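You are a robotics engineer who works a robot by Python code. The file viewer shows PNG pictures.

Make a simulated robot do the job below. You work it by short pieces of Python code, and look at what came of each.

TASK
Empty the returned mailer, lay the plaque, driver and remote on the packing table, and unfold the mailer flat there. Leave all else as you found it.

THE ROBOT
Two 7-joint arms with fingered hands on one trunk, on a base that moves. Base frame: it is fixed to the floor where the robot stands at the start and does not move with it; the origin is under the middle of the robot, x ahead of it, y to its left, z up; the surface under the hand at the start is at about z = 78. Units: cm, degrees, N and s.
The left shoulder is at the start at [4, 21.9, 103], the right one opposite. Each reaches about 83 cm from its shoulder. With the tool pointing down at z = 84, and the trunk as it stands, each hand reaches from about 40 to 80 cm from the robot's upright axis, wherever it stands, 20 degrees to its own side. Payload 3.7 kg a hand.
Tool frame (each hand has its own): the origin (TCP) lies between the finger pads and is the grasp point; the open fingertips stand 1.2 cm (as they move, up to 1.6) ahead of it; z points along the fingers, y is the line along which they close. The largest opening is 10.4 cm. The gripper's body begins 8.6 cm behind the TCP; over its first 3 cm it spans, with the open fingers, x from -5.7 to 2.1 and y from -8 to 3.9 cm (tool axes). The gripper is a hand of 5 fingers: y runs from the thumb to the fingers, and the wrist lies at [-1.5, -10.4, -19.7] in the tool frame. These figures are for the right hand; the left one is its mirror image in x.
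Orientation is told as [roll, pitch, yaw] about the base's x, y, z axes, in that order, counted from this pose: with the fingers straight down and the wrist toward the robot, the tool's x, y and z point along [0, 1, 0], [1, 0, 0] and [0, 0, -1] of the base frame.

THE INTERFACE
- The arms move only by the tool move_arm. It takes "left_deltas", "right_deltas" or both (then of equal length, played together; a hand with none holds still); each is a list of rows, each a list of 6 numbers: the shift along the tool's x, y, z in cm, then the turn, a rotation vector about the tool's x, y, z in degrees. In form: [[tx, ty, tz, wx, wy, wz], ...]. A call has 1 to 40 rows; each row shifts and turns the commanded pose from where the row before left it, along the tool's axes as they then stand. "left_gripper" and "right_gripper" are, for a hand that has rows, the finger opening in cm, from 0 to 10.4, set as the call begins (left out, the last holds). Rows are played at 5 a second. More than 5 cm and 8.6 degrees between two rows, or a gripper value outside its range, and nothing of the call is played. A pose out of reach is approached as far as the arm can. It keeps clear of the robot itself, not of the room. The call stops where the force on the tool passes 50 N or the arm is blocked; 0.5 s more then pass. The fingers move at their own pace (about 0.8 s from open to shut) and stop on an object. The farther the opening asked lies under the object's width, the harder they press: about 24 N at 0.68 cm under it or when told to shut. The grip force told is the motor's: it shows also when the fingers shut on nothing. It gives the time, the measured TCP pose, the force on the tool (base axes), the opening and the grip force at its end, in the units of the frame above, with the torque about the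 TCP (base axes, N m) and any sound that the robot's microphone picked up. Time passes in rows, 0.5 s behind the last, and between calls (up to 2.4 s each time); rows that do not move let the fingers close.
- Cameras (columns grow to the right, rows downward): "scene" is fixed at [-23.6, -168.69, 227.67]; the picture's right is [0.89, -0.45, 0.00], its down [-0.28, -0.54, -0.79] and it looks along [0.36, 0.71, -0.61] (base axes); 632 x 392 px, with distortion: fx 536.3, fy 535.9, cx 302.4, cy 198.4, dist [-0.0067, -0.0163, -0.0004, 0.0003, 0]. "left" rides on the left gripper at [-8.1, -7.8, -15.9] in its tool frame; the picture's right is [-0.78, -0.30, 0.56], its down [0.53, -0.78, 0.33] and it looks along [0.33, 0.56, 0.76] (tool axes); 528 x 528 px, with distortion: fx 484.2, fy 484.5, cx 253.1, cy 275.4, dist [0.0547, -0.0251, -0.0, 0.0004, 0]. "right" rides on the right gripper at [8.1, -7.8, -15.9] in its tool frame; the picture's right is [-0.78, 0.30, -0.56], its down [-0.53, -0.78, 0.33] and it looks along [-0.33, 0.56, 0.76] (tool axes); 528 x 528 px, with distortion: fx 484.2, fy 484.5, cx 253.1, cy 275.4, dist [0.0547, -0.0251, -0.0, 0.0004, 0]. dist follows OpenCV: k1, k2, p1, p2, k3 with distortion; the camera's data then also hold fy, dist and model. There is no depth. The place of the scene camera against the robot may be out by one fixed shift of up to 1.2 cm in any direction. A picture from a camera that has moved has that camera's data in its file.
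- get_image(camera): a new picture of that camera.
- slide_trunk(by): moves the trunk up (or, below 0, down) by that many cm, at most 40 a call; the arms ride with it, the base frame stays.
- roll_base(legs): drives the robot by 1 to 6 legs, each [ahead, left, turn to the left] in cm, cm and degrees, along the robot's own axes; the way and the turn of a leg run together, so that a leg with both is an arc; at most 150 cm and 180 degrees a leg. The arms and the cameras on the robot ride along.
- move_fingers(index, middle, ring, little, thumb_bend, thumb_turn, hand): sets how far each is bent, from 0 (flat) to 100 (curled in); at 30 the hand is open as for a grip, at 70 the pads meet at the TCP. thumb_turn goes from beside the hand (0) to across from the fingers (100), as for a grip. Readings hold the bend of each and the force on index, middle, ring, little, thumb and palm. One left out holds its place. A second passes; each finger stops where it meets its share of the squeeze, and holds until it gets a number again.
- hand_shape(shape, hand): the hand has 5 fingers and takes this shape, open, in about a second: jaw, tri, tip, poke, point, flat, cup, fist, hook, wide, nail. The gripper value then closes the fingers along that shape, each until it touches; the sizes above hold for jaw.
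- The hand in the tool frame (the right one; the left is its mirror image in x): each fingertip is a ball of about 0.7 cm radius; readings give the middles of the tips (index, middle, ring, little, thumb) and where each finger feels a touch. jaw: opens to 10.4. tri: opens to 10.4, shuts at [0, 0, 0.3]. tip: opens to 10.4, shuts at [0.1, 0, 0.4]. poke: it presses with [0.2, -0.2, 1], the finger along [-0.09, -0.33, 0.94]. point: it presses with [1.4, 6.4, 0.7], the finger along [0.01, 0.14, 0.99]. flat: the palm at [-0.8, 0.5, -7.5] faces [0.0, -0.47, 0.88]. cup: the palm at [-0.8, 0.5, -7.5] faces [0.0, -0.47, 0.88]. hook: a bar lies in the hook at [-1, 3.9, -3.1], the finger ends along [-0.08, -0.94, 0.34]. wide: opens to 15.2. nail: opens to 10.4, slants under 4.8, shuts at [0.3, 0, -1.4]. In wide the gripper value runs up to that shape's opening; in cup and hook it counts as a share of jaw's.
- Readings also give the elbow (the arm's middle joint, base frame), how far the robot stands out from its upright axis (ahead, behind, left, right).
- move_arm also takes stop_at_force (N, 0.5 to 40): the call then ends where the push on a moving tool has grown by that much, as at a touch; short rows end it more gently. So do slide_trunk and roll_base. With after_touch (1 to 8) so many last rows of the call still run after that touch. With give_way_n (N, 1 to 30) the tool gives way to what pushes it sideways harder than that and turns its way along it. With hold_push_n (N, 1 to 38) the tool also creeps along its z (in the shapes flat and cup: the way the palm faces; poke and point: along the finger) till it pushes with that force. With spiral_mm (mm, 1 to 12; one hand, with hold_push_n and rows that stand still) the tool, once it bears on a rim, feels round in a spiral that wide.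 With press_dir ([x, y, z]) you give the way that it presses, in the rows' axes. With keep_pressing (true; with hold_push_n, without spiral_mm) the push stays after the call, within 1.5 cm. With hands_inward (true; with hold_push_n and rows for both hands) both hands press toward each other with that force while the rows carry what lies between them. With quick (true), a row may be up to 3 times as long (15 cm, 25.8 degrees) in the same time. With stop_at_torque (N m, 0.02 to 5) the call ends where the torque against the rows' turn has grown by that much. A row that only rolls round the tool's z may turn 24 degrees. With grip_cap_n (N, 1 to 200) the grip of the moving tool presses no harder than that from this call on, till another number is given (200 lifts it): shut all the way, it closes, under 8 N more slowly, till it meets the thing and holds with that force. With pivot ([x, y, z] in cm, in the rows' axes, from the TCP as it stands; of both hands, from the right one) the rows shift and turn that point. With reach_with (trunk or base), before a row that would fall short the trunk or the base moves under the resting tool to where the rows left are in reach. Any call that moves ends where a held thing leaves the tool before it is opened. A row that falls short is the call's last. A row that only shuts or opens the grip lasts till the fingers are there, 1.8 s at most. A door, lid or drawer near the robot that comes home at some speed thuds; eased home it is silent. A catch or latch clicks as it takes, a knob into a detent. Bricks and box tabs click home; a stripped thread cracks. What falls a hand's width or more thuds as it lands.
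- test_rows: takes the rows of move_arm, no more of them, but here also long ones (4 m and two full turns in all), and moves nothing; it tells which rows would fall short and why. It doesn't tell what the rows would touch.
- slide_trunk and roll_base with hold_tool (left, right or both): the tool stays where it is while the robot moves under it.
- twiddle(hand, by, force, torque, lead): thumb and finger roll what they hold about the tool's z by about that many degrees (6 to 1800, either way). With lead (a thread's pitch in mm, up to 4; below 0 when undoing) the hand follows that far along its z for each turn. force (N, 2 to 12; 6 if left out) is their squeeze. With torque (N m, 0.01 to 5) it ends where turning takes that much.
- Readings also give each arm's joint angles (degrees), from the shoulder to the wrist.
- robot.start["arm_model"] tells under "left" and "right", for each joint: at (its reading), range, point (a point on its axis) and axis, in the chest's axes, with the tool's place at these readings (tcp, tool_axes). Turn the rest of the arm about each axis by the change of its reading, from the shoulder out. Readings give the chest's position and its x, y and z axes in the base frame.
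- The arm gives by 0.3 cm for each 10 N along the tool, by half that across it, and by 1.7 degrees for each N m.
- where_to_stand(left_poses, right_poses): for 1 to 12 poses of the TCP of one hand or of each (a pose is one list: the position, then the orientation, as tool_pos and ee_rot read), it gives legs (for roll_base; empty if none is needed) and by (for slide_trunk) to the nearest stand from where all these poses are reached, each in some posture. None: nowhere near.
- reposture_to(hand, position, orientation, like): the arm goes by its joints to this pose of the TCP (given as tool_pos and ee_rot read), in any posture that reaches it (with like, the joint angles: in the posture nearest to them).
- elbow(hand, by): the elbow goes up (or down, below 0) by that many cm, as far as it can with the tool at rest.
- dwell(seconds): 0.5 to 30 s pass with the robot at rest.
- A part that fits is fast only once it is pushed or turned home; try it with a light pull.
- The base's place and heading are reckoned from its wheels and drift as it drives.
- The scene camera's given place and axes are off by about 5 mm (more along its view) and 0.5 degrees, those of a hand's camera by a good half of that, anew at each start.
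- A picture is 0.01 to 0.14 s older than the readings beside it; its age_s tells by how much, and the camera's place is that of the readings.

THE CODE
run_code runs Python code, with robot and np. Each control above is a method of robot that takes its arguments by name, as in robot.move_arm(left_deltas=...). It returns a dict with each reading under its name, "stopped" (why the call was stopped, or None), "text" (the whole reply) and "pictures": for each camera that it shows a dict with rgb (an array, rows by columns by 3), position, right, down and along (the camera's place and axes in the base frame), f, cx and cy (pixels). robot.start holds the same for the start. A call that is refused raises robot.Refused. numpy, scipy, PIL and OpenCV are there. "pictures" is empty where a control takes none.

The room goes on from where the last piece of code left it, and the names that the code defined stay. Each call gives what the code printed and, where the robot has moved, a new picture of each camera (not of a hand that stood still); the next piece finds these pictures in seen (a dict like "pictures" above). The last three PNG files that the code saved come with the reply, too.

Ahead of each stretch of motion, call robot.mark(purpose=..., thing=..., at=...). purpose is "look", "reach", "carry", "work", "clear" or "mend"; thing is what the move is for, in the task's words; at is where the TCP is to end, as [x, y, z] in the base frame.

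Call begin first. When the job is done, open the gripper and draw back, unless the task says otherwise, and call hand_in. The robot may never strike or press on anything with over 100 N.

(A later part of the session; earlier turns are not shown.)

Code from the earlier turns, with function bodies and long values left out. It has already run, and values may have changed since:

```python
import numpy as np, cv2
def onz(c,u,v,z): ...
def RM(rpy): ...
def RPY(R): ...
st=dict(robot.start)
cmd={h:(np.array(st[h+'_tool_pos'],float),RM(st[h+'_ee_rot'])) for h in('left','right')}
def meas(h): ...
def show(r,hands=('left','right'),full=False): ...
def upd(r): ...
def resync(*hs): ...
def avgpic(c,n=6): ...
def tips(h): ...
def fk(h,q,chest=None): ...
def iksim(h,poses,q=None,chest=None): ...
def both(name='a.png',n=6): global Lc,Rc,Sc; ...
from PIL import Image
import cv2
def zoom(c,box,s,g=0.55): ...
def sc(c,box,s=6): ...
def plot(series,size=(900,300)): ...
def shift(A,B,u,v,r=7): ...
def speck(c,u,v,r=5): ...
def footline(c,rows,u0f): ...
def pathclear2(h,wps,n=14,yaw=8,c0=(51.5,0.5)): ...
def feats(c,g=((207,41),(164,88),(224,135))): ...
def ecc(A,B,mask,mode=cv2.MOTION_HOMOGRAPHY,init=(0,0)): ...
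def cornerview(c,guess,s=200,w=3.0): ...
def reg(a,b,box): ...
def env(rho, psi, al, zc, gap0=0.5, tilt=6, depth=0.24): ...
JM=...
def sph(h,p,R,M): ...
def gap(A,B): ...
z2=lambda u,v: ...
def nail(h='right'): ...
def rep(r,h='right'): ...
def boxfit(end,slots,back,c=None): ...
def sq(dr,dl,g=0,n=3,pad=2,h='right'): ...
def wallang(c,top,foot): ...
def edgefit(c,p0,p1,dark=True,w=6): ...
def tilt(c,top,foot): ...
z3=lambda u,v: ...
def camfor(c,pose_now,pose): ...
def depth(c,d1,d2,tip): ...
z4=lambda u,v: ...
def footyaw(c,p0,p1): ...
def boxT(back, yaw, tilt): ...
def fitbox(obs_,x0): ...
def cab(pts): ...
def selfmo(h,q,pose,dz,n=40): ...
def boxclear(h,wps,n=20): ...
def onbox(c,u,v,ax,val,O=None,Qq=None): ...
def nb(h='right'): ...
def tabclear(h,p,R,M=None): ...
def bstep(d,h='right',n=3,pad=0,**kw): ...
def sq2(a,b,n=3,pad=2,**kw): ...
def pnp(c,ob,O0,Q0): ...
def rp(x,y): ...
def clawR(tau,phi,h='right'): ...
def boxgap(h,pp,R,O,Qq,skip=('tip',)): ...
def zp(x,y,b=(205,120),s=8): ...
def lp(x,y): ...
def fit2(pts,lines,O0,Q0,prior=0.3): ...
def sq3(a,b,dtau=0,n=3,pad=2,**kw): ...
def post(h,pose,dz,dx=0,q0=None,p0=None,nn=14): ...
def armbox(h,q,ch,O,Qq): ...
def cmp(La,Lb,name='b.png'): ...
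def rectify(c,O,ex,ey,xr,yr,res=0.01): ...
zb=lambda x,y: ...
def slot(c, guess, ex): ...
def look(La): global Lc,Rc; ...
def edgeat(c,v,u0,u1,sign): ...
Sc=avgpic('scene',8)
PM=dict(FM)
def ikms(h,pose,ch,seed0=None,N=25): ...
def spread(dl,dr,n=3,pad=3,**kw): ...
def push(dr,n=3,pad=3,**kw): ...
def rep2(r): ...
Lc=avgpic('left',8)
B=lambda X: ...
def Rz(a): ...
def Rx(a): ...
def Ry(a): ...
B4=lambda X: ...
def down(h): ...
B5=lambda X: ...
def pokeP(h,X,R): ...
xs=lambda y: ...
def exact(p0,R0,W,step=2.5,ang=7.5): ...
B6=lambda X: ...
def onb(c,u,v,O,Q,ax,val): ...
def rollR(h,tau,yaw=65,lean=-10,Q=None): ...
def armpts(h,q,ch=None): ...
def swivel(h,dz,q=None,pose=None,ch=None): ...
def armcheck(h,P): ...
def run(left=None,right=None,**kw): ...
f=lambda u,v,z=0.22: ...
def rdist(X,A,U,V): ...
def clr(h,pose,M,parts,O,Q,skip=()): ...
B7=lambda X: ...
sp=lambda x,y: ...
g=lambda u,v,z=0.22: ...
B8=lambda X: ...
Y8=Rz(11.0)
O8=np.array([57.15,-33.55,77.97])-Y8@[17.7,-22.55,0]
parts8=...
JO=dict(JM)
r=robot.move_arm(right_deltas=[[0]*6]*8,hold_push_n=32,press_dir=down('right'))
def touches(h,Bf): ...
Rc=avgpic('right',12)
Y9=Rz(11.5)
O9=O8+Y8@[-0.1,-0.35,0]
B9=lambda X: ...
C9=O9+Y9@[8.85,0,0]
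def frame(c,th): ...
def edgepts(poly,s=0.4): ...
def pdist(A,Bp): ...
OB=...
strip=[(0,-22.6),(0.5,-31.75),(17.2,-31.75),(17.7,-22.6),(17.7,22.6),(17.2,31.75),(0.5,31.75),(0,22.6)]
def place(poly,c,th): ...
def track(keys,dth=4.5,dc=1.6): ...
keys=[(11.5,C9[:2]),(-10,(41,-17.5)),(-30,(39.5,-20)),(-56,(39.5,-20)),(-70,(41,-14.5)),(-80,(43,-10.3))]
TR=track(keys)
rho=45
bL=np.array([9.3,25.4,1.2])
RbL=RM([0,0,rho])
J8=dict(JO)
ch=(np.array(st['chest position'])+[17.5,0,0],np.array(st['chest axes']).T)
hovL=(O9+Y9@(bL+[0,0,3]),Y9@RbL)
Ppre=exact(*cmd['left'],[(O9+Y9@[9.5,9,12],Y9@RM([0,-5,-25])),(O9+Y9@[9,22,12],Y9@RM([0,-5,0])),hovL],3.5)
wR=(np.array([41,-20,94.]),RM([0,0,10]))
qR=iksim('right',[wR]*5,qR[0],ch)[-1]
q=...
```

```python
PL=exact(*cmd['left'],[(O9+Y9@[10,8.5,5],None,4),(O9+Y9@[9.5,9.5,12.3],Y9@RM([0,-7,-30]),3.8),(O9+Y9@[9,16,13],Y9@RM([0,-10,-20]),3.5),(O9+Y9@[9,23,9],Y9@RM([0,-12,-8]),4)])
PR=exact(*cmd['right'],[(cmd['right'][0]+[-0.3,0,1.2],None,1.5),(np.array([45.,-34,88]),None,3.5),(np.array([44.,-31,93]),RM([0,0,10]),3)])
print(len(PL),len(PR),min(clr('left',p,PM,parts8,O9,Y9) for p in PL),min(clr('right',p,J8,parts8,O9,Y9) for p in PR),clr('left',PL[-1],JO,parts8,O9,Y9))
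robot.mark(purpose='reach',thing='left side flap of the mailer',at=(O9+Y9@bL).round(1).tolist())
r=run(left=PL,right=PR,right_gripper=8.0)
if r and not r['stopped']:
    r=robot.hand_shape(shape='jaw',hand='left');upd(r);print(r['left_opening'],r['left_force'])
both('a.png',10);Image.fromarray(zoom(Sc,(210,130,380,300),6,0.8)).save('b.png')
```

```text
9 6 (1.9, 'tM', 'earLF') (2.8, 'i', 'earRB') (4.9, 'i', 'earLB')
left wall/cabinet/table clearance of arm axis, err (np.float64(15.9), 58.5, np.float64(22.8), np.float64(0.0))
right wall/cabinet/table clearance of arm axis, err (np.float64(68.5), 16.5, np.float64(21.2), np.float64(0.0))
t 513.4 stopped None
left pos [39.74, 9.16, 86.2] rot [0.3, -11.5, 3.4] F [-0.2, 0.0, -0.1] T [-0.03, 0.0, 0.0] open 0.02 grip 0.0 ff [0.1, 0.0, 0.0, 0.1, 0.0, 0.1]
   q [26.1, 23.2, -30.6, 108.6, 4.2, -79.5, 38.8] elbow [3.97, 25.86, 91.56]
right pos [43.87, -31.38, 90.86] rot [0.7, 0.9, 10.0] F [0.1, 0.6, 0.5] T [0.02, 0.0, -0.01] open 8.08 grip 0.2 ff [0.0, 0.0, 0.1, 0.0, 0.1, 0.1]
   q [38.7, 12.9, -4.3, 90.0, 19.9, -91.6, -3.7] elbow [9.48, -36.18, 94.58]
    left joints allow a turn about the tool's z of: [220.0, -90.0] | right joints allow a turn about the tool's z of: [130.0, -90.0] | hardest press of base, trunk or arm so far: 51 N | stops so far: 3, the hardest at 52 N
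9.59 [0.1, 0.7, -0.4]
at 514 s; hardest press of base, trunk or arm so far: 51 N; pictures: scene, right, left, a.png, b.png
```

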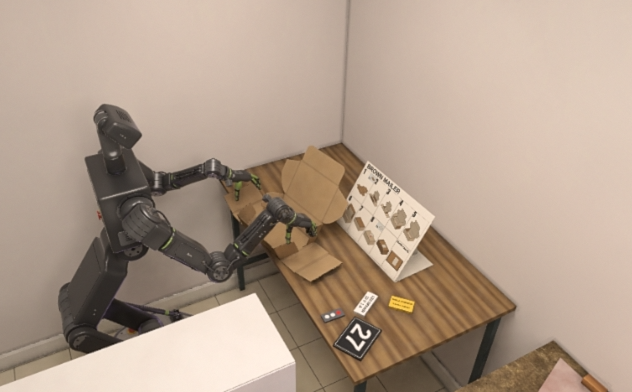

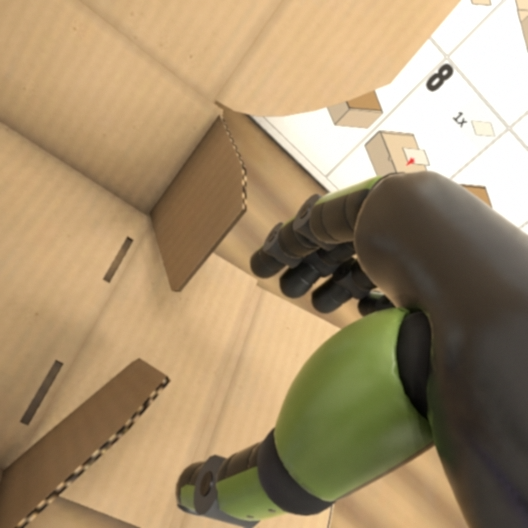

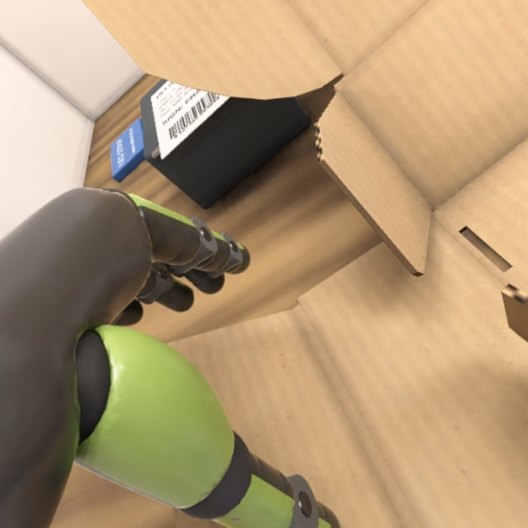

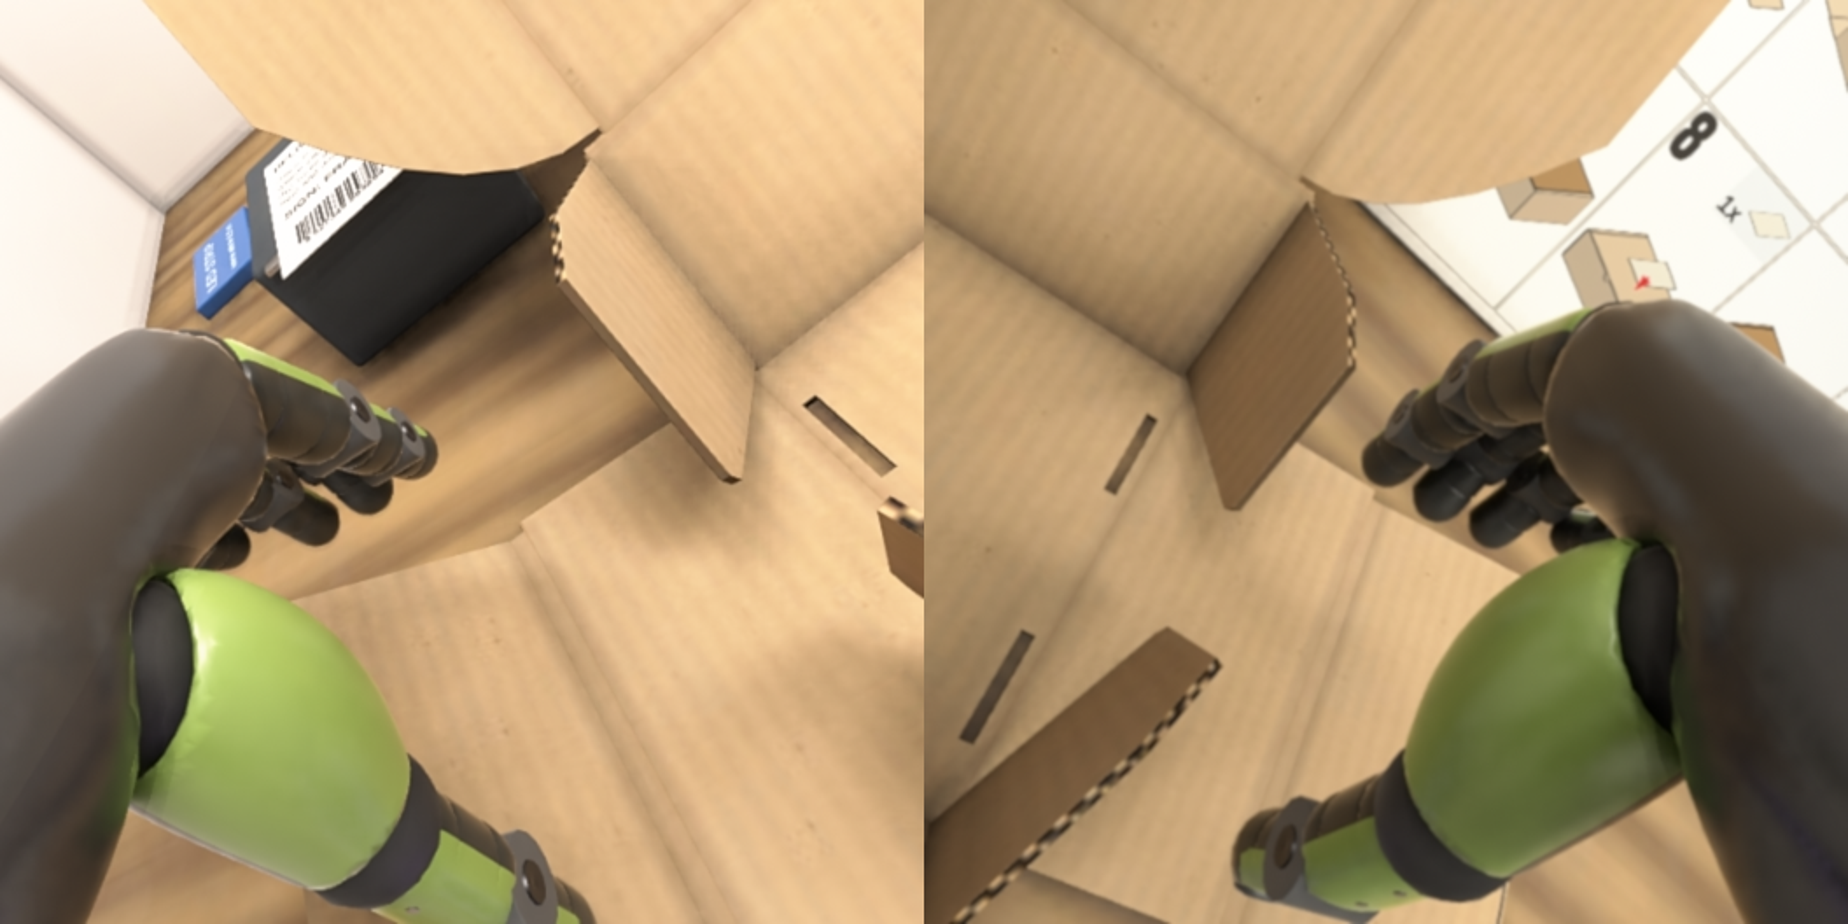

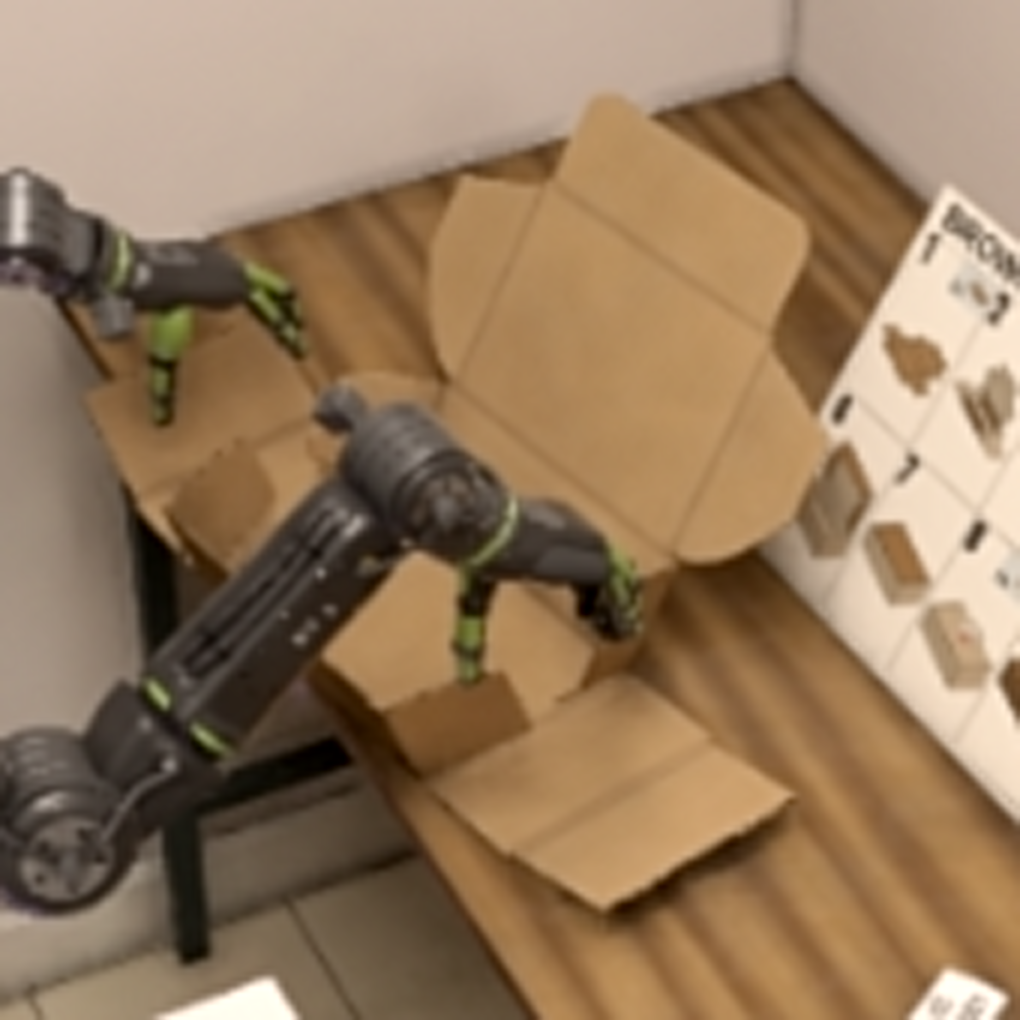

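```python
print('printer',onz(Lc,*lp(361,366),77.97),onz(Lc,*lp(544,215),77.97))
gl=lambda u,v,z=0.22:B9(onz(Lc,*lp(u,v),77.97+z));gr=lambda u,v,z=0.22:B9(onz(Rc,*rp(u,v),77.97+z))
print('L corner',gl(757,370),'back edge',gl(922,243),'slot',gl(817,397),gl(896,465),'R corner',gr(1186,373),gr(926,216),'slot',gr(1157,419),gr(1115,494),gr(1034,636),gr(972,743))
xb=gl(757,370)[0]
for nm,(u,v),dx in (('outer',(668,425),0.15),('outer end',(522,523),0.15),('cr2',(518,537),-0.2),('inner',(400,569),-0.2),('inner',(290,600),-0.2)):
    print('L',nm,onb(Lc,*lp(u,v),O9,Y9,0,xb+dx))
xb=gr(1186,373)[0]
for nm,(u,v),dx in (('outer',(1298,443),0.15),('outer end',(1373,487),0.15),('cr2',(1385,500),-0.2),('inner',(1512,573),-0.2)):
    print('R',nm,onb(Rc,*rp(u,v),O9,Y9,0,xb+dx))
sp2=lambda x,y:(210+x/6,130+y/6)
print('scene R',[onb(Sc,*sp2(x,y),O9,Y9,1,yy) for x,y,yy in ((428,783,-13.4),(632,672,-13.4),(510,848,-22.7),(715,738,-22.7),(607,908,-31.5),(793,793,-31.5))])
print('scene R x-plane',[onb(Sc,*sp2(x,y),O9,Y9,0,xx) for x,y,xx in ((428,783,0),(510,848,0.2),(607,908,0.5),(632,672,17.7),(715,738,17.5),(793,793,17.2))])
Image.fromarray(np.hstack([zoom(Lc,(150,230,400,370),4,0.9),zoom(Rc,(180,230,380,370),4,0.9)])).save('b.png')
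```

```text
printer [63.82 17.33 77.97] [64.97  5.66 77.97]
L corner [16.97 13.12  0.22] back edge [16.88  7.21  0.22] slot [14.62 12.52  0.22] [11.16 12.5   0.22] R corner [ 17.38 -13.11   0.22] [17.03 -2.74  0.22] slot [ 14.85 -12.99   0.22] [ 11.26 -12.97   0.22] [  5.52 -12.92   0.22] [  1.93 -12.87   0.22]
L outer [17.12 16.36  0.65]
L outer end [17.12 22.21  1.38]
L cr2 [16.77 22.59  1.33]
L inner [16.77 26.06  3.72]
L inner [16.77 29.18  5.82]
R outer [ 17.53 -18.59   0.12]
R outer end [ 17.53 -22.45   0.39]
R cr2 [ 17.18 -23.12   0.56]
R inner [ 17.18 -30.15   1.14]
scene R [array([  0.25, -13.4 ,   0.45]), array([ 17.71, -13.4 ,   0.47]), array([ -0.09, -22.7 ,   1.98]), array([ 17.19, -22.7 ,   1.45]), array([  0.72, -31.5 ,   3.19]), array([ 16.15, -31.5 ,   3.74])]
scene R x-plane [array([ -0.  , -13.75,   0.86]), array([  0.2 , -22.31,   1.49]), array([  0.5 , -31.76,   3.55]), array([ 17.7 , -13.41,   0.48]), array([ 17.5 , -22.36,   1.02]), array([ 17.2 , -30.43,   2.28])]
at 514 s; hardest press of base, trunk or arm so far: 51 N; pictures: b.png
```

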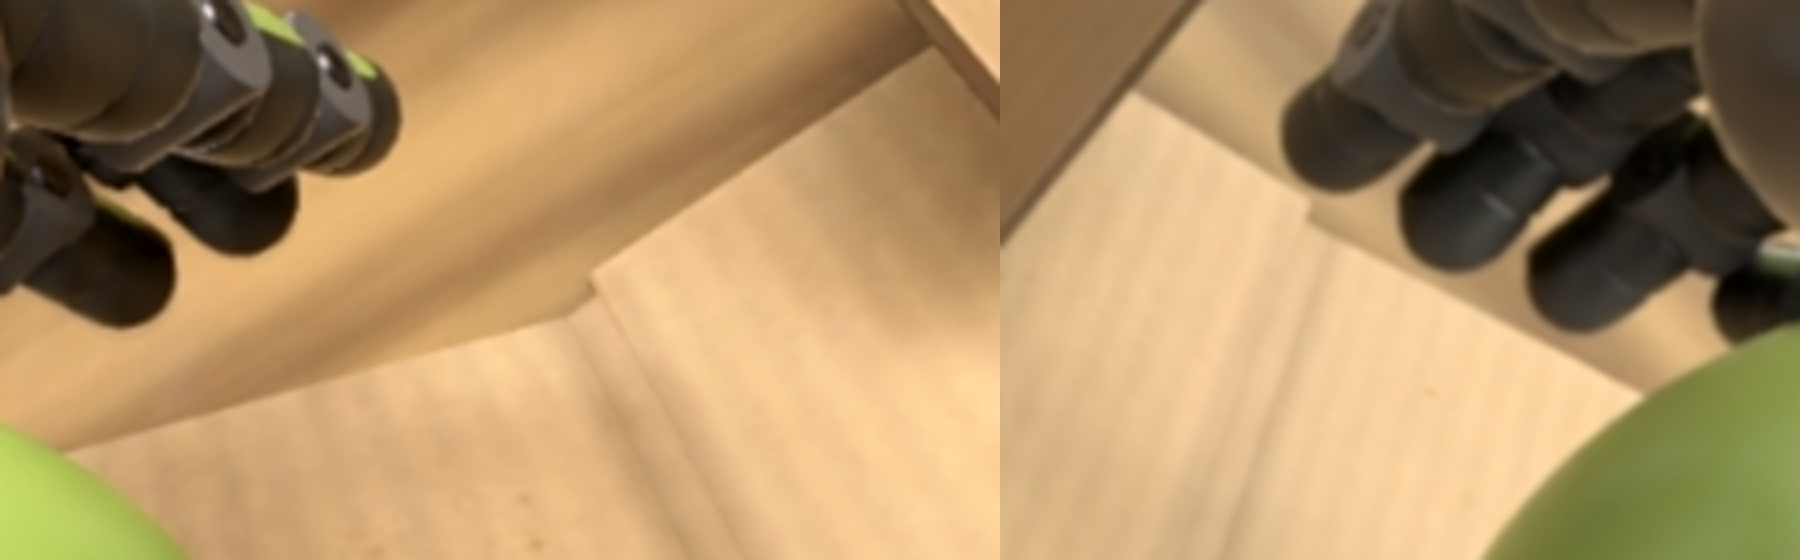

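```python
OB['printer']=[(64.97,5.66),(78,6.9),(76.9,18.6),(63.82,17.33)];OB['card']=[(69.8,-15.6),(72.8,-58),(92,-56.6),(88.8,-14.3)]
Ya=Rz(11.8);Oa=O9+Y9@[-0.5,-0.2,0];Ba=lambda X:(Ya.T@(np.array(X)-Oa)).round(2);Ca=Oa+Ya@[8.85,0,0];print(Ca)
print([Ba(onz(Lc,*lp(u,v),78.19)) for u,v in ((757,370),(922,243),(817,397),(896,465))],'crease1',Ba(onz(Lc,*lp(522,523),79.3)),Ba(onz(Lc,*lp(722,920),79.3)))
for th in (-40,-50,-55,-60,-65,-70,-75,-80):
    row=[]
    for cx in (38.5,39.5,41,42,43):
        best=max((min(pdist(place(strip,(cx,cy),th),OB[k]) for k in OB),cy) for cy in np.arange(-24,-7,0.5))
        row.append((cx,best[1],best[0]))
    print(th,row)
```

```text
[ 43.65 -13.64  77.97]
[array([17.54, 13.22,  0.22]), array([17.42,  7.32,  0.22]), array([15.19, 12.64,  0.22]), array([11.73, 12.63,  0.22])] crease1 [17.78 22.33  1.33] [ 4.27 22.73  1.33]
-40 [(38.5, np.float64(-24.0), 8.0), (39.5, np.float64(-24.0), 7.3), (41, np.float64(-24.0), 6.4), (42, np.float64(-24.0), 5.7), (43, np.float64(-24.0), 5.1)]
-50 [(38.5, np.float64(-22.0), 6.3), (39.5, np.float64(-22.5), 5.6), (41, np.float64(-22.5), 4.6), (42, np.float64(-22.5), 3.9), (43, np.float64(-22.5), 3.2)]
-55 [(38.5, np.float64(-21.0), 5.0), (39.5, np.float64(-21.0), 4.4), (41, np.float64(-21.0), 3.2), (42, np.float64(-21.5), 2.5), (43, np.float64(-21.0), 1.8)]
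-60 [(38.5, np.float64(-19.5), 3.8), (39.5, np.float64(-19.5), 3.0), (41, np.float64(-19.5), 2.2), (42, np.float64(-19.5), 1.9), (43, np.float64(-19.0), 1.7)]
-65 [(38.5, np.float64(-18.0), 2.6), (39.5, np.float64(-17.5), 2.2), (41, np.float64(-17.0), 1.8), (42, np.float64(-17.0), 1.8), (43, np.float64(-16.5), 1.5)]
-70 [(38.5, np.float64(-15.5), 2.3), (39.5, np.float64(-15.0), 2.1), (41, np.float64(-15.0), 1.8), (42, np.float64(-14.5), 1.8), (43, np.float64(-14.5), 1.5)]
-75 [(38.5, np.float64(-12.5), 2.1), (39.5, np.float64(-12.5), 2.2), (41, np.float64(-12.0), 1.8), (42, np.float64(-12.0), 1.9), (43, np.float64(-12.0), 1.7)]
-80 [(38.5, np.float64(-10.0), 2.2), (39.5, np.float64(-10.0), 2.3), (41, np.float64(-9.5), 2.0), (42, np.float64(-9.5), 2.1), (43, np.float64(-9.5), 2.0)]
at 514 s; hardest press of base, trunk or arm so far: 51 N; pictures: none, as the robot has not moved
```

```python
bL=np.array([9.4,25.8,1.2])
PL=exact(*cmd['left'],[(Oa+Ya@[9.4,25,7.5],Ya@RM([0,-3,30]),4),(Oa+Ya@(bL+[0,0,1.0]),Ya@RbL,2.5)])
for wR in ((np.array([43.,-22,90.5]),RM([0,0,0])),(np.array([43.,-22,90.5]),RM([0,-12,-10]))):
    PR=exact(*cmd['right'],[(wR[0]+[0,-3,1.5],wR[1],3),wR])
    print(len(PL),len(PR),min(clr('right',p,J8,parts8,Oa,Ya) for p in PR),gap(sph('left',*PL[-1],J8),sph('right',*wR,JM))[0])
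    qL=iksim('left',PL)[-1][0];qR=iksim('right',PR)[-1][0]
    cp=np.array(st['chest position']);cR=np.array(st['chest axes']).T
    for dx in (0,4,8,12,15,17.5):
        ch=(cp+[dx,0,0],cR);qL=iksim('left',[PL[-1]]*2,qL,ch)[-1][0];qR=iksim('right',[wR]*2,qR,ch)[-1][0]
        print(dx,qL.round(),fk('left',qL,ch)[2][3].round(),qR.round(),fk('right',qR,ch)[2][3].round(),round(cab(fk('right',qR,ch)[2]),1))
```

```text
9 5 (3.3, 't', 'front') (12.2, 'wrist', 'cam')
0 [  30.    5.  -26.   86.  -20. -104.   73.] [ 7. 16. 91.] [ 37.   3. -14.  94.   3. -93.  14.] [ 10. -30.  93.] 23.3
4 [  24.    7.  -27.   96.  -21. -108.   73.] [ 8. 17. 89.] [ 32.   4. -15. 104.   2. -98.  15.] [ 11. -31.  92.] 22.9
8 [  19.    8.  -28.  105.  -23. -112.   73.] [ 9. 18. 88.] [  26.    4.  -15.  114.    2. -102.   16.] [ 13. -31.  90.] 22.5
12 [  13.   10.  -29.  113.  -24. -115.   74.] [10. 19. 87.] [  21.    5.  -16.  122.    1. -106.   16.] [ 14. -32.  89.] 22.1
15 [   7.    7.  -27.  119.  -31. -114.   69.] [10. 17. 86.] [  18.    6.  -17.  129.   -0. -108.   17.] [ 15. -32.  88.] 21.9
17.5 [   2.    6.  -27.  123.  -34. -114.   68.] [10. 17. 86.] [  14.    6.  -17.  134.   -1. -110.   18.] [ 16. -32.  87.] 21.7
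9 6 (2.9, 't', 'front') (9.7, 'wrist', 'cam')
0 [  30.    5.  -26.   86.  -20. -104.   73.] [ 7. 16. 91.] [ 29.   1. -17. 102. -12. -85.  24.] [  6. -29.  91.] 24.6
4 [  24.    7.  -27.   96.  -21. -108.   73.] [ 8. 17. 89.] [ 24.   1. -18. 111. -13. -89.  23.] [  7. -29.  89.] 24.2
8 [  19.    8.  -28.  105.  -23. -112.   73.] [ 9. 18. 88.] [ 18.   2. -19. 120. -14. -92.  23.] [  9. -30.  88.] 23.9
12 [  13.   10.  -29.  113.  -24. -115.   74.] [10. 19. 87.] [ 13.   3. -21. 128. -16. -95.  24.] [ 10. -30.  87.] 23.6
15 [   7.    7.  -27.  119.  -31. -114.   69.] [10. 17. 86.] [  9.   4. -22. 133. -18. -97.  24.] [ 11. -30.  87.] 23.3
17.5 [   2.    6.  -27.  123.  -34. -114.   68.] [10. 17. 86.] [  5.   4. -24. 138. -20. -98.  24.] [ 11. -31.  86.] 23.0
at 514 s; hardest press of base, trunk or arm so far: 51 N; pictures: none, as the robot has not moved
```

```python
wR=(np.array([43.,-22,92.5]),RM([0,0,5]))
PR=exact(*cmd['right'],[(wR[0],wR[1],1.6)])
r=run(left=PL,right=PR,left_gripper=8.0,right_gripper=4.0,pad=2)
print(touches('left',Ba),[Ba(t) for t in tips('left')])
if r and not r['stopped']:
    robot.mark(purpose='work',thing='ridge of the left side flap, to press it flat',at=(Oa+Ya@bL).round(1).tolist())
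    r=robot.move_arm(left_deltas=[[0]*6]*10,hold_push_n=34,press_dir=down('left'));upd(r);resync('left');show(r,('left',));print(touches('left',Ba),[Ba(t) for t in tips('left')])
both('a.png',8)
```

```text
left wall/cabinet/table clearance of arm axis, err (np.float64(14.7), 59.6, np.float64(21.7), np.float64(0.0))
right wall/cabinet/table clearance of arm axis, err (np.float64(63.9), 18.3, np.float64(28.2), np.float64(0.0))
t 517.1 stopped None
left pos [39.03, 11.75, 79.45] rot [0.5, -0.1, 57.3] F [-0.8, 1.1, 4.9] T [-0.15, 0.09, -0.11] open 7.87 grip 0.0 ff [0.0, 1.0, 0.1, 0.1, 4.4, 0.0]
   q [29.9, 4.3, -25.3, 85.1, -21.3, -103.0, 72.7] elbow [6.68, 15.97, 90.63]
right pos [42.82, -22.53, 90.51] rot [0.3, 0.8, 5.2] F [-0.6, 1.5, -0.3] T [0.0, 0.02, 0.0] open 4.03 grip 0.0 ff [0.1, 0.0, 0.0, 0.0, 0.1, 0.0]
   q [39.4, 11.6, -21.1, 94.2, 15.5, -91.8, 17.2] elbow [10.28, -35.18, 95.06]
    left_touch: [-, [0.7, 4.8, 1.2], -, -, [-0.15, -5.51, 1.01]] | left joints allow a turn about the tool's z of: [190.0, -90.0] | right joints allow a turn about the tool's z of: [90.0, -110.0] | hardest press of base, trunk or arm so far: 51 N | stops so far: 3, the hardest at 52 N
[(1, 1.0, [12.38, 29.72, 0.29]), (4, 4.4, [5.76, 21.77, 0.46])] [array([13.2 , 28.74,  1.07]), array([12.04, 29.96,  1.09]), array([10.91, 31.07,  1.55]), array([ 9.67, 31.91,  2.87]), array([ 5.94, 22.35,  1.15])]
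t 519.6 stopped None
left pos [38.93, 11.76, 79.43] rot [0.0, -1.1, 57.3] F [-8.2, -0.5, 32.9] T [0.03, 0.22, -0.05] open 7.94 grip 0.0 ff [0.0, 17.9, 0.0, 0.0, 16.0, 0.0]
   q [29.8, 4.1, -25.3, 84.2, -22.0, -101.8, 73.2] elbow [6.59, 15.66, 91.22]
    left_touch: [-, [0.92, 4.79, 1.15], -, -, [-0.26, -5.47, 1.02]] | left joints allow a turn about the tool's z of: [180.0, -80.0] | hardest press of base, trunk or arm so far: 51 N | stops so far: 3, the hardest at 52 N
[(1, 17.9, [12.14, 29.91, 0.4]), (4, 16.0, [5.79, 21.76, 0.34])] [array([13.11, 28.77,  1.14]), array([11.96, 29.99,  1.14]), array([10.82, 31.1 ,  1.59]), array([ 9.55, 31.93,  2.9 ]), array([ 5.85, 22.38,  1.04])]
at 520 s; hardest press of base, trunk or arm so far: 51 N; pictures: scene, right, left, a.png
```

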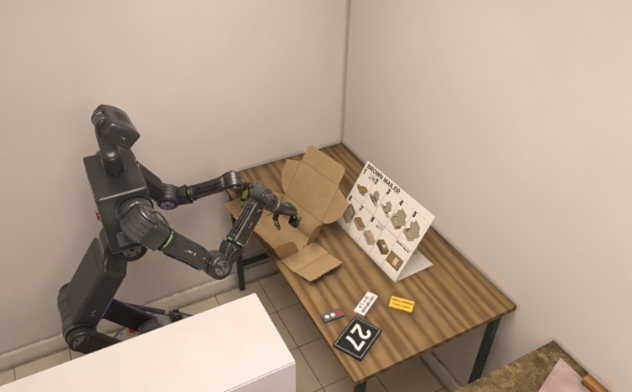

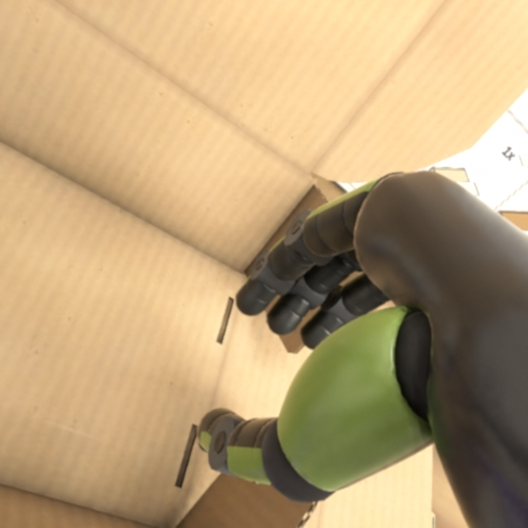

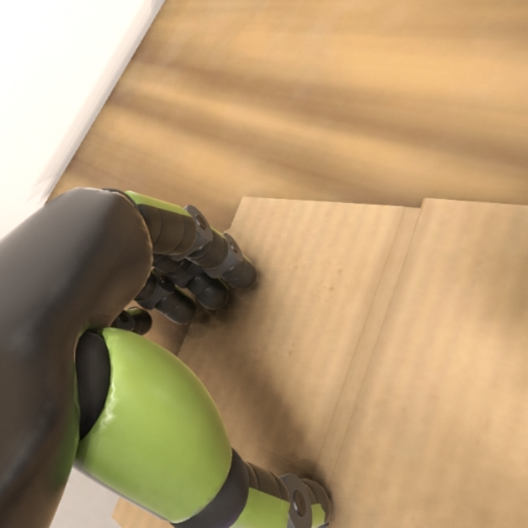

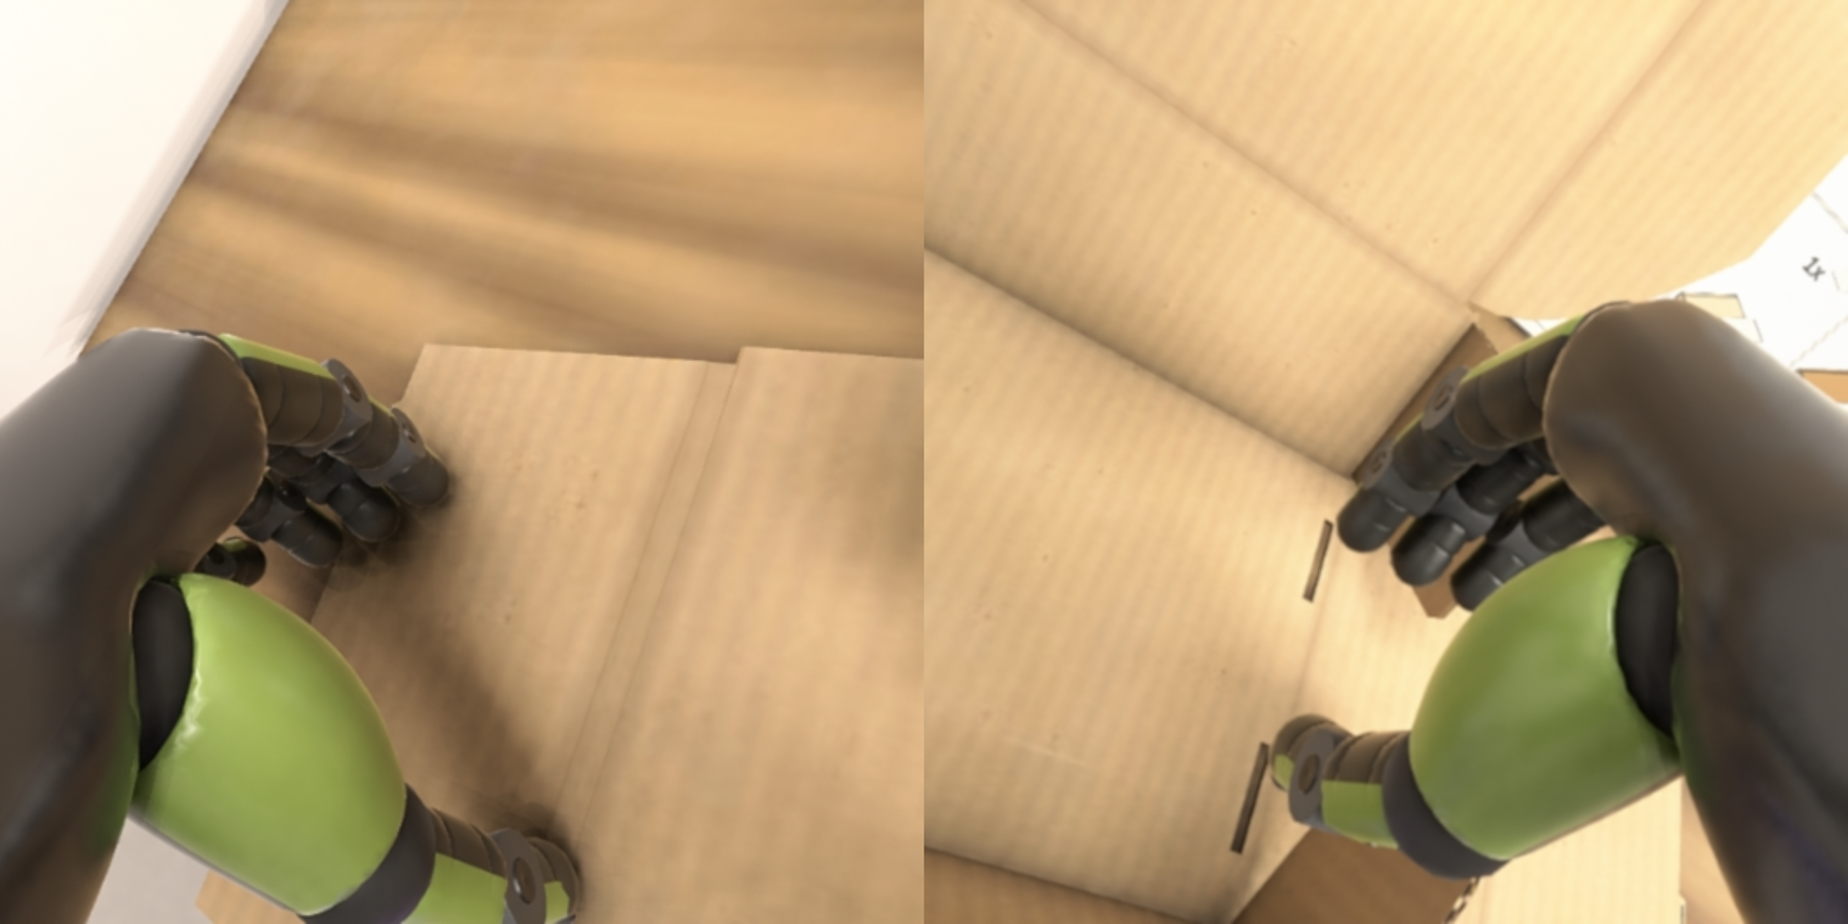

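```python
def fit2d(Bx,X):
    Bx=np.array(Bx,float);X=np.array(X,float)[:,:2];a=Bx-Bx.mean(0);b=X-X.mean(0)
    th=np.degrees(np.arctan2((a[:,0]*b[:,1]-a[:,1]*b[:,0]).sum(),(a*b).sum()));Q=Rz(th)
    O=np.r_[X.mean(0)-Q[:2,:2]@Bx.mean(0),77.97];return O,Q,th,np.abs(Bx@Q[:2,:2].T+O[:2]-X).max()
fp=[(427,344),(741,347),(922,358),(708,364),(556,812),(196,906)]
X=[onz(Lc,*lp(u,v),78.19) for u,v in fp];print([Ba(x) for x in X])
print('wall',onz(Lc,*lp(288,2),77.97),onz(Lc,*lp(80,358),77.97))
Lc_drag=Lc
pL0,RL0=meas('left');relp=Ya.T@(pL0-Oa);relR=Ya.T@RL0;print(relp,RPY(relR))
def dragP(TR,R0=None):
    out=[]
    for th,c in TR:
        O,Q=frame(c,th);out.append((O+Q@relp,Q@relR))
    return out
TR=track([(11.8,Ca[:2]),(-5,(41.5,-17)),(-22,(40,-19.3))],dth=3.5,dc=1.0)
robot.mark(purpose='carry',thing='mailer, turned so that its lid has room on the table',at=dragP(TR)[-1][0].round(1).tolist())
r=run(left=dragP(TR),hold_push_n=20,press_dir=down('left'),keep_pressing=True)
print(touches('left',lambda X:X.round(1)),dragP(TR)[-1][0],RPY(dragP(TR)[-1][1]))
both('a.png',8)
```

```text
[array([16.93, 31.28,  0.22]), array([17.55, 22.1 ,  0.22]), array([17.58, 18.53,  0.22]), array([17.08, 22.71,  0.22]), array([ 6.76, 22.77,  0.22]), array([ 0.58, 31.57,  0.22])]
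wall [57.03 37.24 77.97] [39.07 37.35 77.97]
[ 9.42 25.83  1.46] [-0.  -1.1 45.5]
left wall/cabinet/table clearance of arm axis, err (np.float64(23.7), 59.3, np.float64(20.3), np.float64(0.001))
t 522.1 stopped None
left pos [50.34, 4.59, 79.32] rot [0.1, -0.7, 23.8] F [-5.2, 3.7, 20.3] T [0.08, 0.12, 0.1] open 8.0 grip 0.1 ff [0.1, 10.6, 0.1, 0.0, 9.0, 0.0]
   q [45.6, 0.0, -29.2, 57.3, -8.1, -73.7, 50.8] elbow [13.25, 13.33, 96.62]
right pos [42.53, -22.38, 90.59] rot [0.3, 0.7, 5.2] F [0.1, 0.0, 0.3] T [0.0, 0.01, -0.03] open 4.03 grip 0.0 ff [0.0, 0.0, 0.1, 0.1, 0.0, 0.0]
   q [39.5, 11.6, -21.1, 94.0, 15.5, -91.6, 17.2] elbow [10.28, -35.18, 95.06]
    left_touch: [-, [0.89, 4.58, 1.17], -, -, [-0.43, -5.44, 0.97]] | left joints allow a turn about the tool's z of: [80.0, -40.0] | hardest press of base, trunk or arm so far: 51 N | stops so far: 3, the hardest at 52 N
[(1, 10.6, [54.2, 7.3, 78.2]), (4, 9.0, [45.5, 2.0, 78.3])] [50.2   4.44 79.43] [ 0.  -1.1 23.5]
at 522 s; hardest press of base, trunk or arm so far: 51 N; pictures: scene, left, a.png
```

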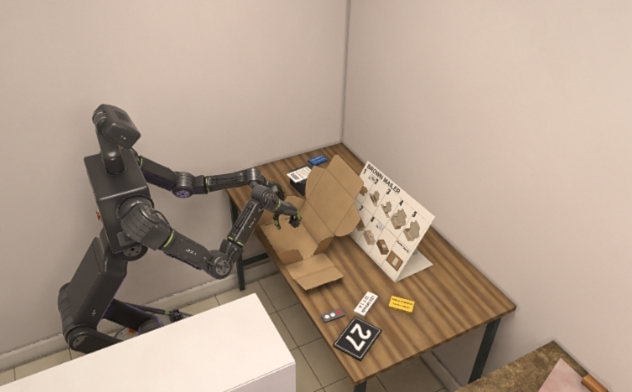

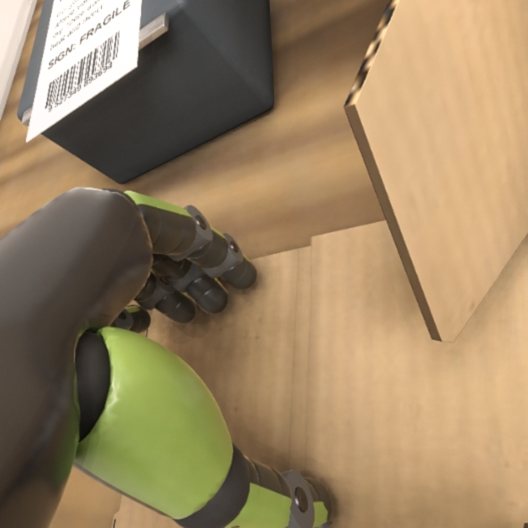

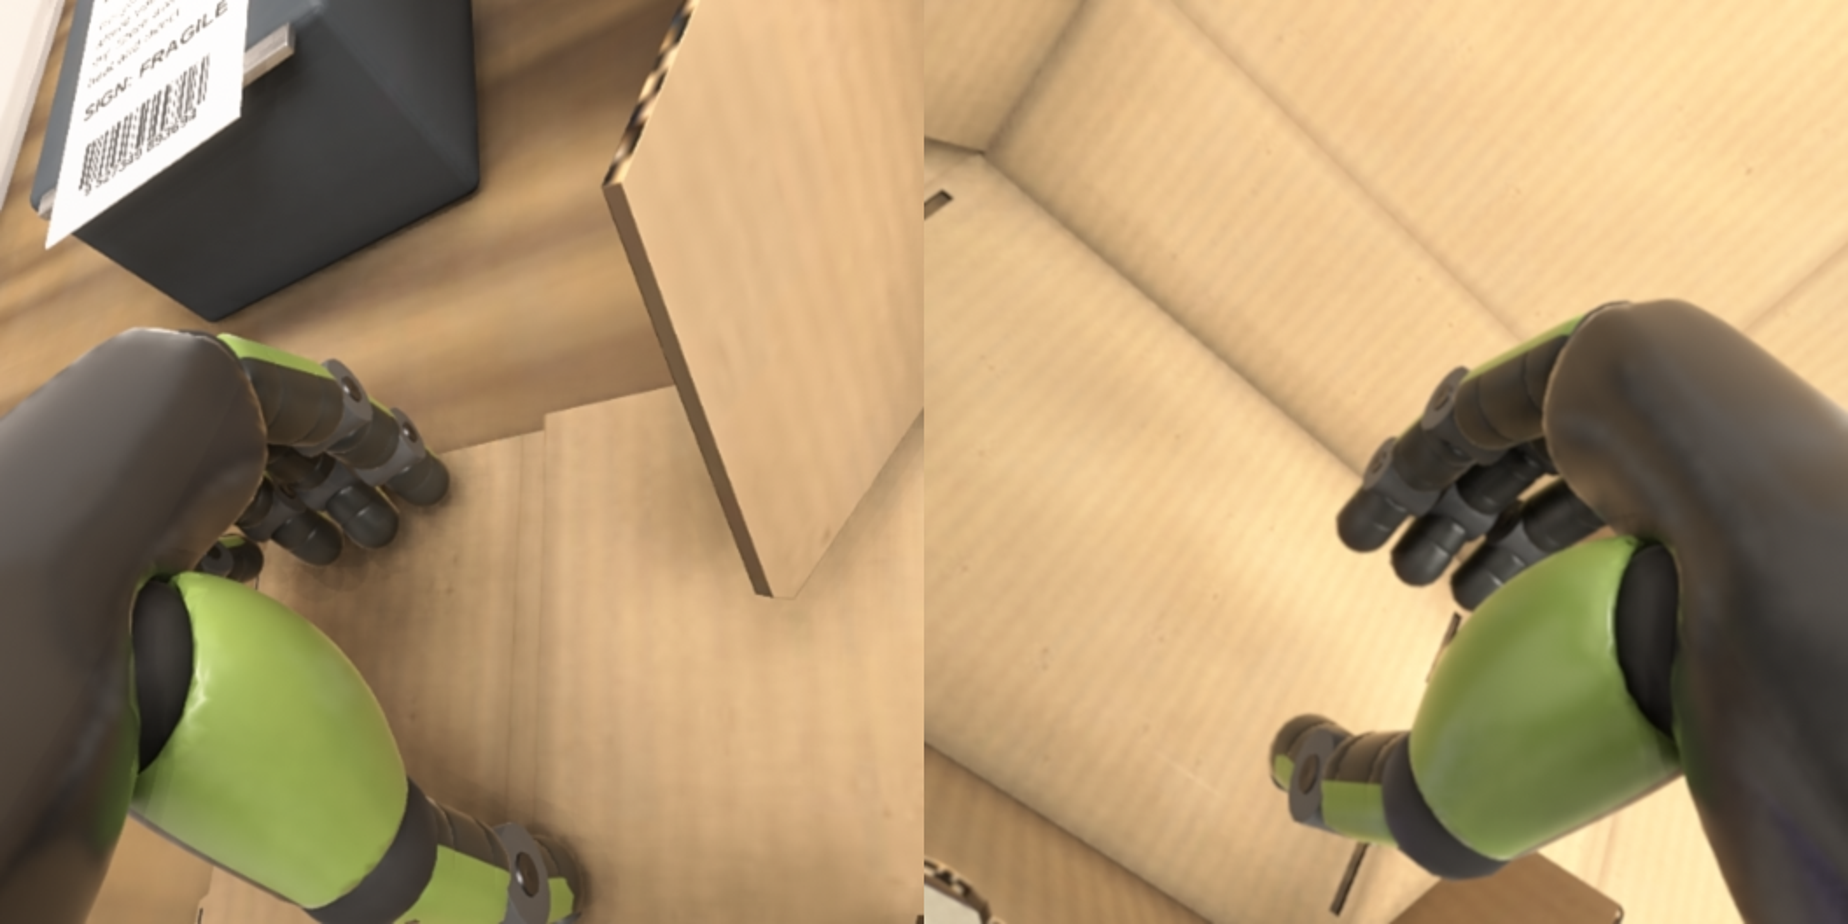

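```python
X=[onz(Lc,*lp(u,v),78.19) for u,v in ((546,414),(672,386),(521,433),(505,790),(208,893))]
print(X)
Ob,Yb_,thb,e=fit2d([(17.6,22.1),(17.1,22.7),(0.55,31.55)],[X[0],X[2],X[4]]);print(Ob,thb,e,'crease dir',np.degrees(np.arctan2(*(X[2]-X[3])[[1,0]])))
XR=[onz(Rc,*rp(u,v),78.19) for u,v in ((986,153),(1362,475),(926,745),(1200,922),(1336,914),(947,191))];print(XR,np.degrees(np.arctan2(-(XR[0]-XR[1])[0],(XR[0]-XR[1])[1])),np.degrees(np.arctan2(-(XR[2]-XR[3])[0],(XR[2]-XR[3])[1])))
Bb=lambda X:(Yb_.T@(np.array(X)-Ob)).round(2);print('centre',Ob+Yb_@[8.85,0,0],[Bb(x) for x in XR],touches('left',Bb))
print('printer',onz(Lc,*lp(215,322),77.97),onz(Lc,*lp(480,190),77.97),onz(Lc,*lp(472,2),77.97),'label',[(z,onz(Lc,*lp(46,250),z),onz(Lc,*lp(241,118),z)) for z in (84,84.7)])
```

```text
[array([55.98,  3.02, 78.19]), array([55.89, -0.25, 78.19]), array([55.62,  3.73, 78.19]), array([47.03,  4.03, 78.19]), array([44.45, 12.95, 78.19])]
[ 35.4  -16.01  77.97] -11.571874038473915 2.1837021822881226 crease dir -1.9927535171148723
[array([56.34, -6.14, 78.19]), array([ 55.67, -25.16,  78.19]), array([ 38.28, -17.18,  78.19]), array([ 37.83, -27.27,  78.19]), array([ 40.11, -31.77,  78.19]), array([53.9 , -6.31, 78.19])] -2.0194269433979426 -2.5827198951350394
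centre [ 44.07 -17.79  77.97] [array([18.53, 13.86,  0.22]), array([21.69, -4.9 ,  0.22]), array([ 3.06, -0.57,  0.22]), array([  4.63, -10.54,   0.22]), array([  7.77, -14.5 ,   0.22]), array([16.17, 13.21,  0.22])] [(1, 10.6, [13.73, 26.56, 0.24]), (4, 9.0, [6.32, 19.69, 0.31])]
printer [63.52 17.18 77.97] [64.4   5.43 77.97] [72.82  6.07 77.97] label [(84, array([63.22, 18.4 , 84.  ]), array([64.14,  9.46, 84.  ])), (84.7, array([62.15, 16.88, 84.7 ]), array([63.02,  8.5 , 84.7 ]))]
at 522 s; hardest press of base, trunk or arm so far: 51 N; pictures: none, as the robot has not moved
```

```python
c0=np.array([46.85,-18.95]);Oc,Yc=frame(c0,-2.1)
def midP(h,X,R,op):  # TCP pose with the middle fingertip centre at X
    t=np.array([-1.1 if h=='right' else 1.1,op/2+0.78,0.48]);return (np.array(X,float)-R@t,R)
RRp=RM([0,5,33]);RLp=RM([0,8,3])
Pv=np.array([40.3,-19.9]);bP=np.array([8.5,1.5]);bF=np.array([8.0,28.3])
c0n=Pv-Rz(-2.1)[:2,:2]@(bP-[8.85,0]);On,Yn=frame(c0n,-2.1);print(c0n)
XR0=Oc+Yc@[*bP,1.45];XL0=On+Yn@[*bF,4.5]
PR=exact(*cmd['right'],[midP('right',XR0+[0,0,7],RM([0,3,22]),6)+(3,),midP('right',XR0,RRp,6)+(2.5,)])
PL=exact(*cmd['left'],[(cmd['left'][0]+[-0.3,0.3,2.2],None,2.5),midP('left',XL0,RLp,8)+(3,)])
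J6=dict(JO);J6.update({'i':((0.6,3.8,0.5),0.7),'m':((-1.1,3.8,0.5),0.7),'r':((-2.8,3.8,0.1),0.7),'l':((-4.2,3.8,-1.3),0.7),'t':((0,-3.8,0.4),0.7),'tI':((0,-5,-2.2),1),'tM':((0.3,-5.6,-5.6),1.3),'iP':((1,4.6,-4.2),0.95)})
print(len(PR),len(PL),min(clr('right',p,J6,parts8,Oc,Yc) for p in PR),min(clr('left',p,J8,parts8,Oc,Yc) for p in PL),min(gap(sph('left',*a,J8),sph('right',*b,J6))[0] for a in PL for b in PR))
for th in (-2,-15,-30,-45,-55):
    c=Pv-Rz(th)[:2,:2]@(bP-[8.85,0]);O,Q=frame(c,th);pl=midP('left',O+Q@[*bF,1.0],RLp,8);pr_=midP('right',[*Pv,78.95],RRp,6)
    print(th,{k:pdist(place(strip,c,th),v) for k,v in OB.items()},clr('right',pr_,J6,parts8,O,Q),clr('left',pl,J8,parts8,O,Q),gap(sph('left',*pl,J8),sph('right',*pr_,J6))[0])
robot.mark(purpose='mend',thing='floor of the mailer, as a pivot for turning it',at=PR[-1][0].round(1).tolist())
r=run(left=PL,right=PR,right_gripper=6.0,pad=1)
both('a.png',8)
```

```text
[ 40.59 -21.41]
6 6 (-0.0, 'tM', 'front') (5.0, 'tM', 'earLF') (4.6, 'cam', 'cam')
-2 {'printer': 14.4, 'card': 20.1, 'goods': 4.5} (-0.1, 'tM', 'front') (8.3, 'cam', 'earLF') (9.9, 'cam', 'cam')
-15 {'printer': 8.3, 'card': 18.2, 'goods': 3.7} (1.0, 'tM', 'front') (7.1, 'cam', 'earLF') (11.8, 'cam', 'cam')
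-30 {'printer': 4.2, 'card': 14.2, 'goods': 8.4} (2.7, 'tM', 'front') (6.4, 'cam', 'earLF') (11.6, 'cam', 'iM')
-45 {'printer': 5.3, 'card': 8.8, 'goods': 16.3} (4.7, 'tM', 'front') (4.8, 'tM', 'earLF') (11.4, 'cam', 'back')
-55 {'printer': 4.6, 'card': 4.5, 'goods': 20.7} (5.8, 'l', 'back') (3.7, 'tI', 'earLF') (11.8, 'cam', 'back')
left wall/cabinet/table clearance of arm axis, err (np.float64(19.2), 60.3, np.float64(22.2), np.float64(0.0))
right wall/cabinet/table clearance of arm axis, err (np.float64(62.2), 19.2, np.float64(21.8), np.float64(0.0))
t 524.7 stopped None
left pos [35.86, 5.44, 82.51] rot [-0.3, 8.4, 2.4] F [-0.9, 1.0, -0.1] T [0.01, 0.01, 0.01] open 7.83 grip 0.2 ff [0.1, 0.0, 0.0, 0.0, 0.0, 0.0]
   q [31.9, 18.0, -33.5, 100.1, 15.9, -93.5, 37.6] elbow [6.88, 23.1, 92.43]
right pos [42.74, -18.71, 79.77] rot [0.6, 3.1, 33.3] F [-4.5, -2.4, 22.7] T [0.46, -0.55, 0.02] open 5.79 grip 0.1 ff [14.8, 7.6, 0.0, 0.1, 0.1, 0.0]
   q [38.2, 13.8, -29.0, 76.1, 34.7, -71.4, -9.6] elbow [9.03, -36.26, 94.31]
    right_touch: [[1.01, 3.62, 1.22], [-1.09, 3.56, 1.05], -, -, -] | left joints allow a turn about the tool's z of: [140.0, -60.0] | right joints allow a turn about the tool's z of: [120.0, -60.0] | hardest press of base, trunk or arm so far: 51 N | stops so far: 3, the hardest at 52 N
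at 525 s; hardest press of base, trunk or arm so far: 51 N; pictures: scene, right, left, a.png
```

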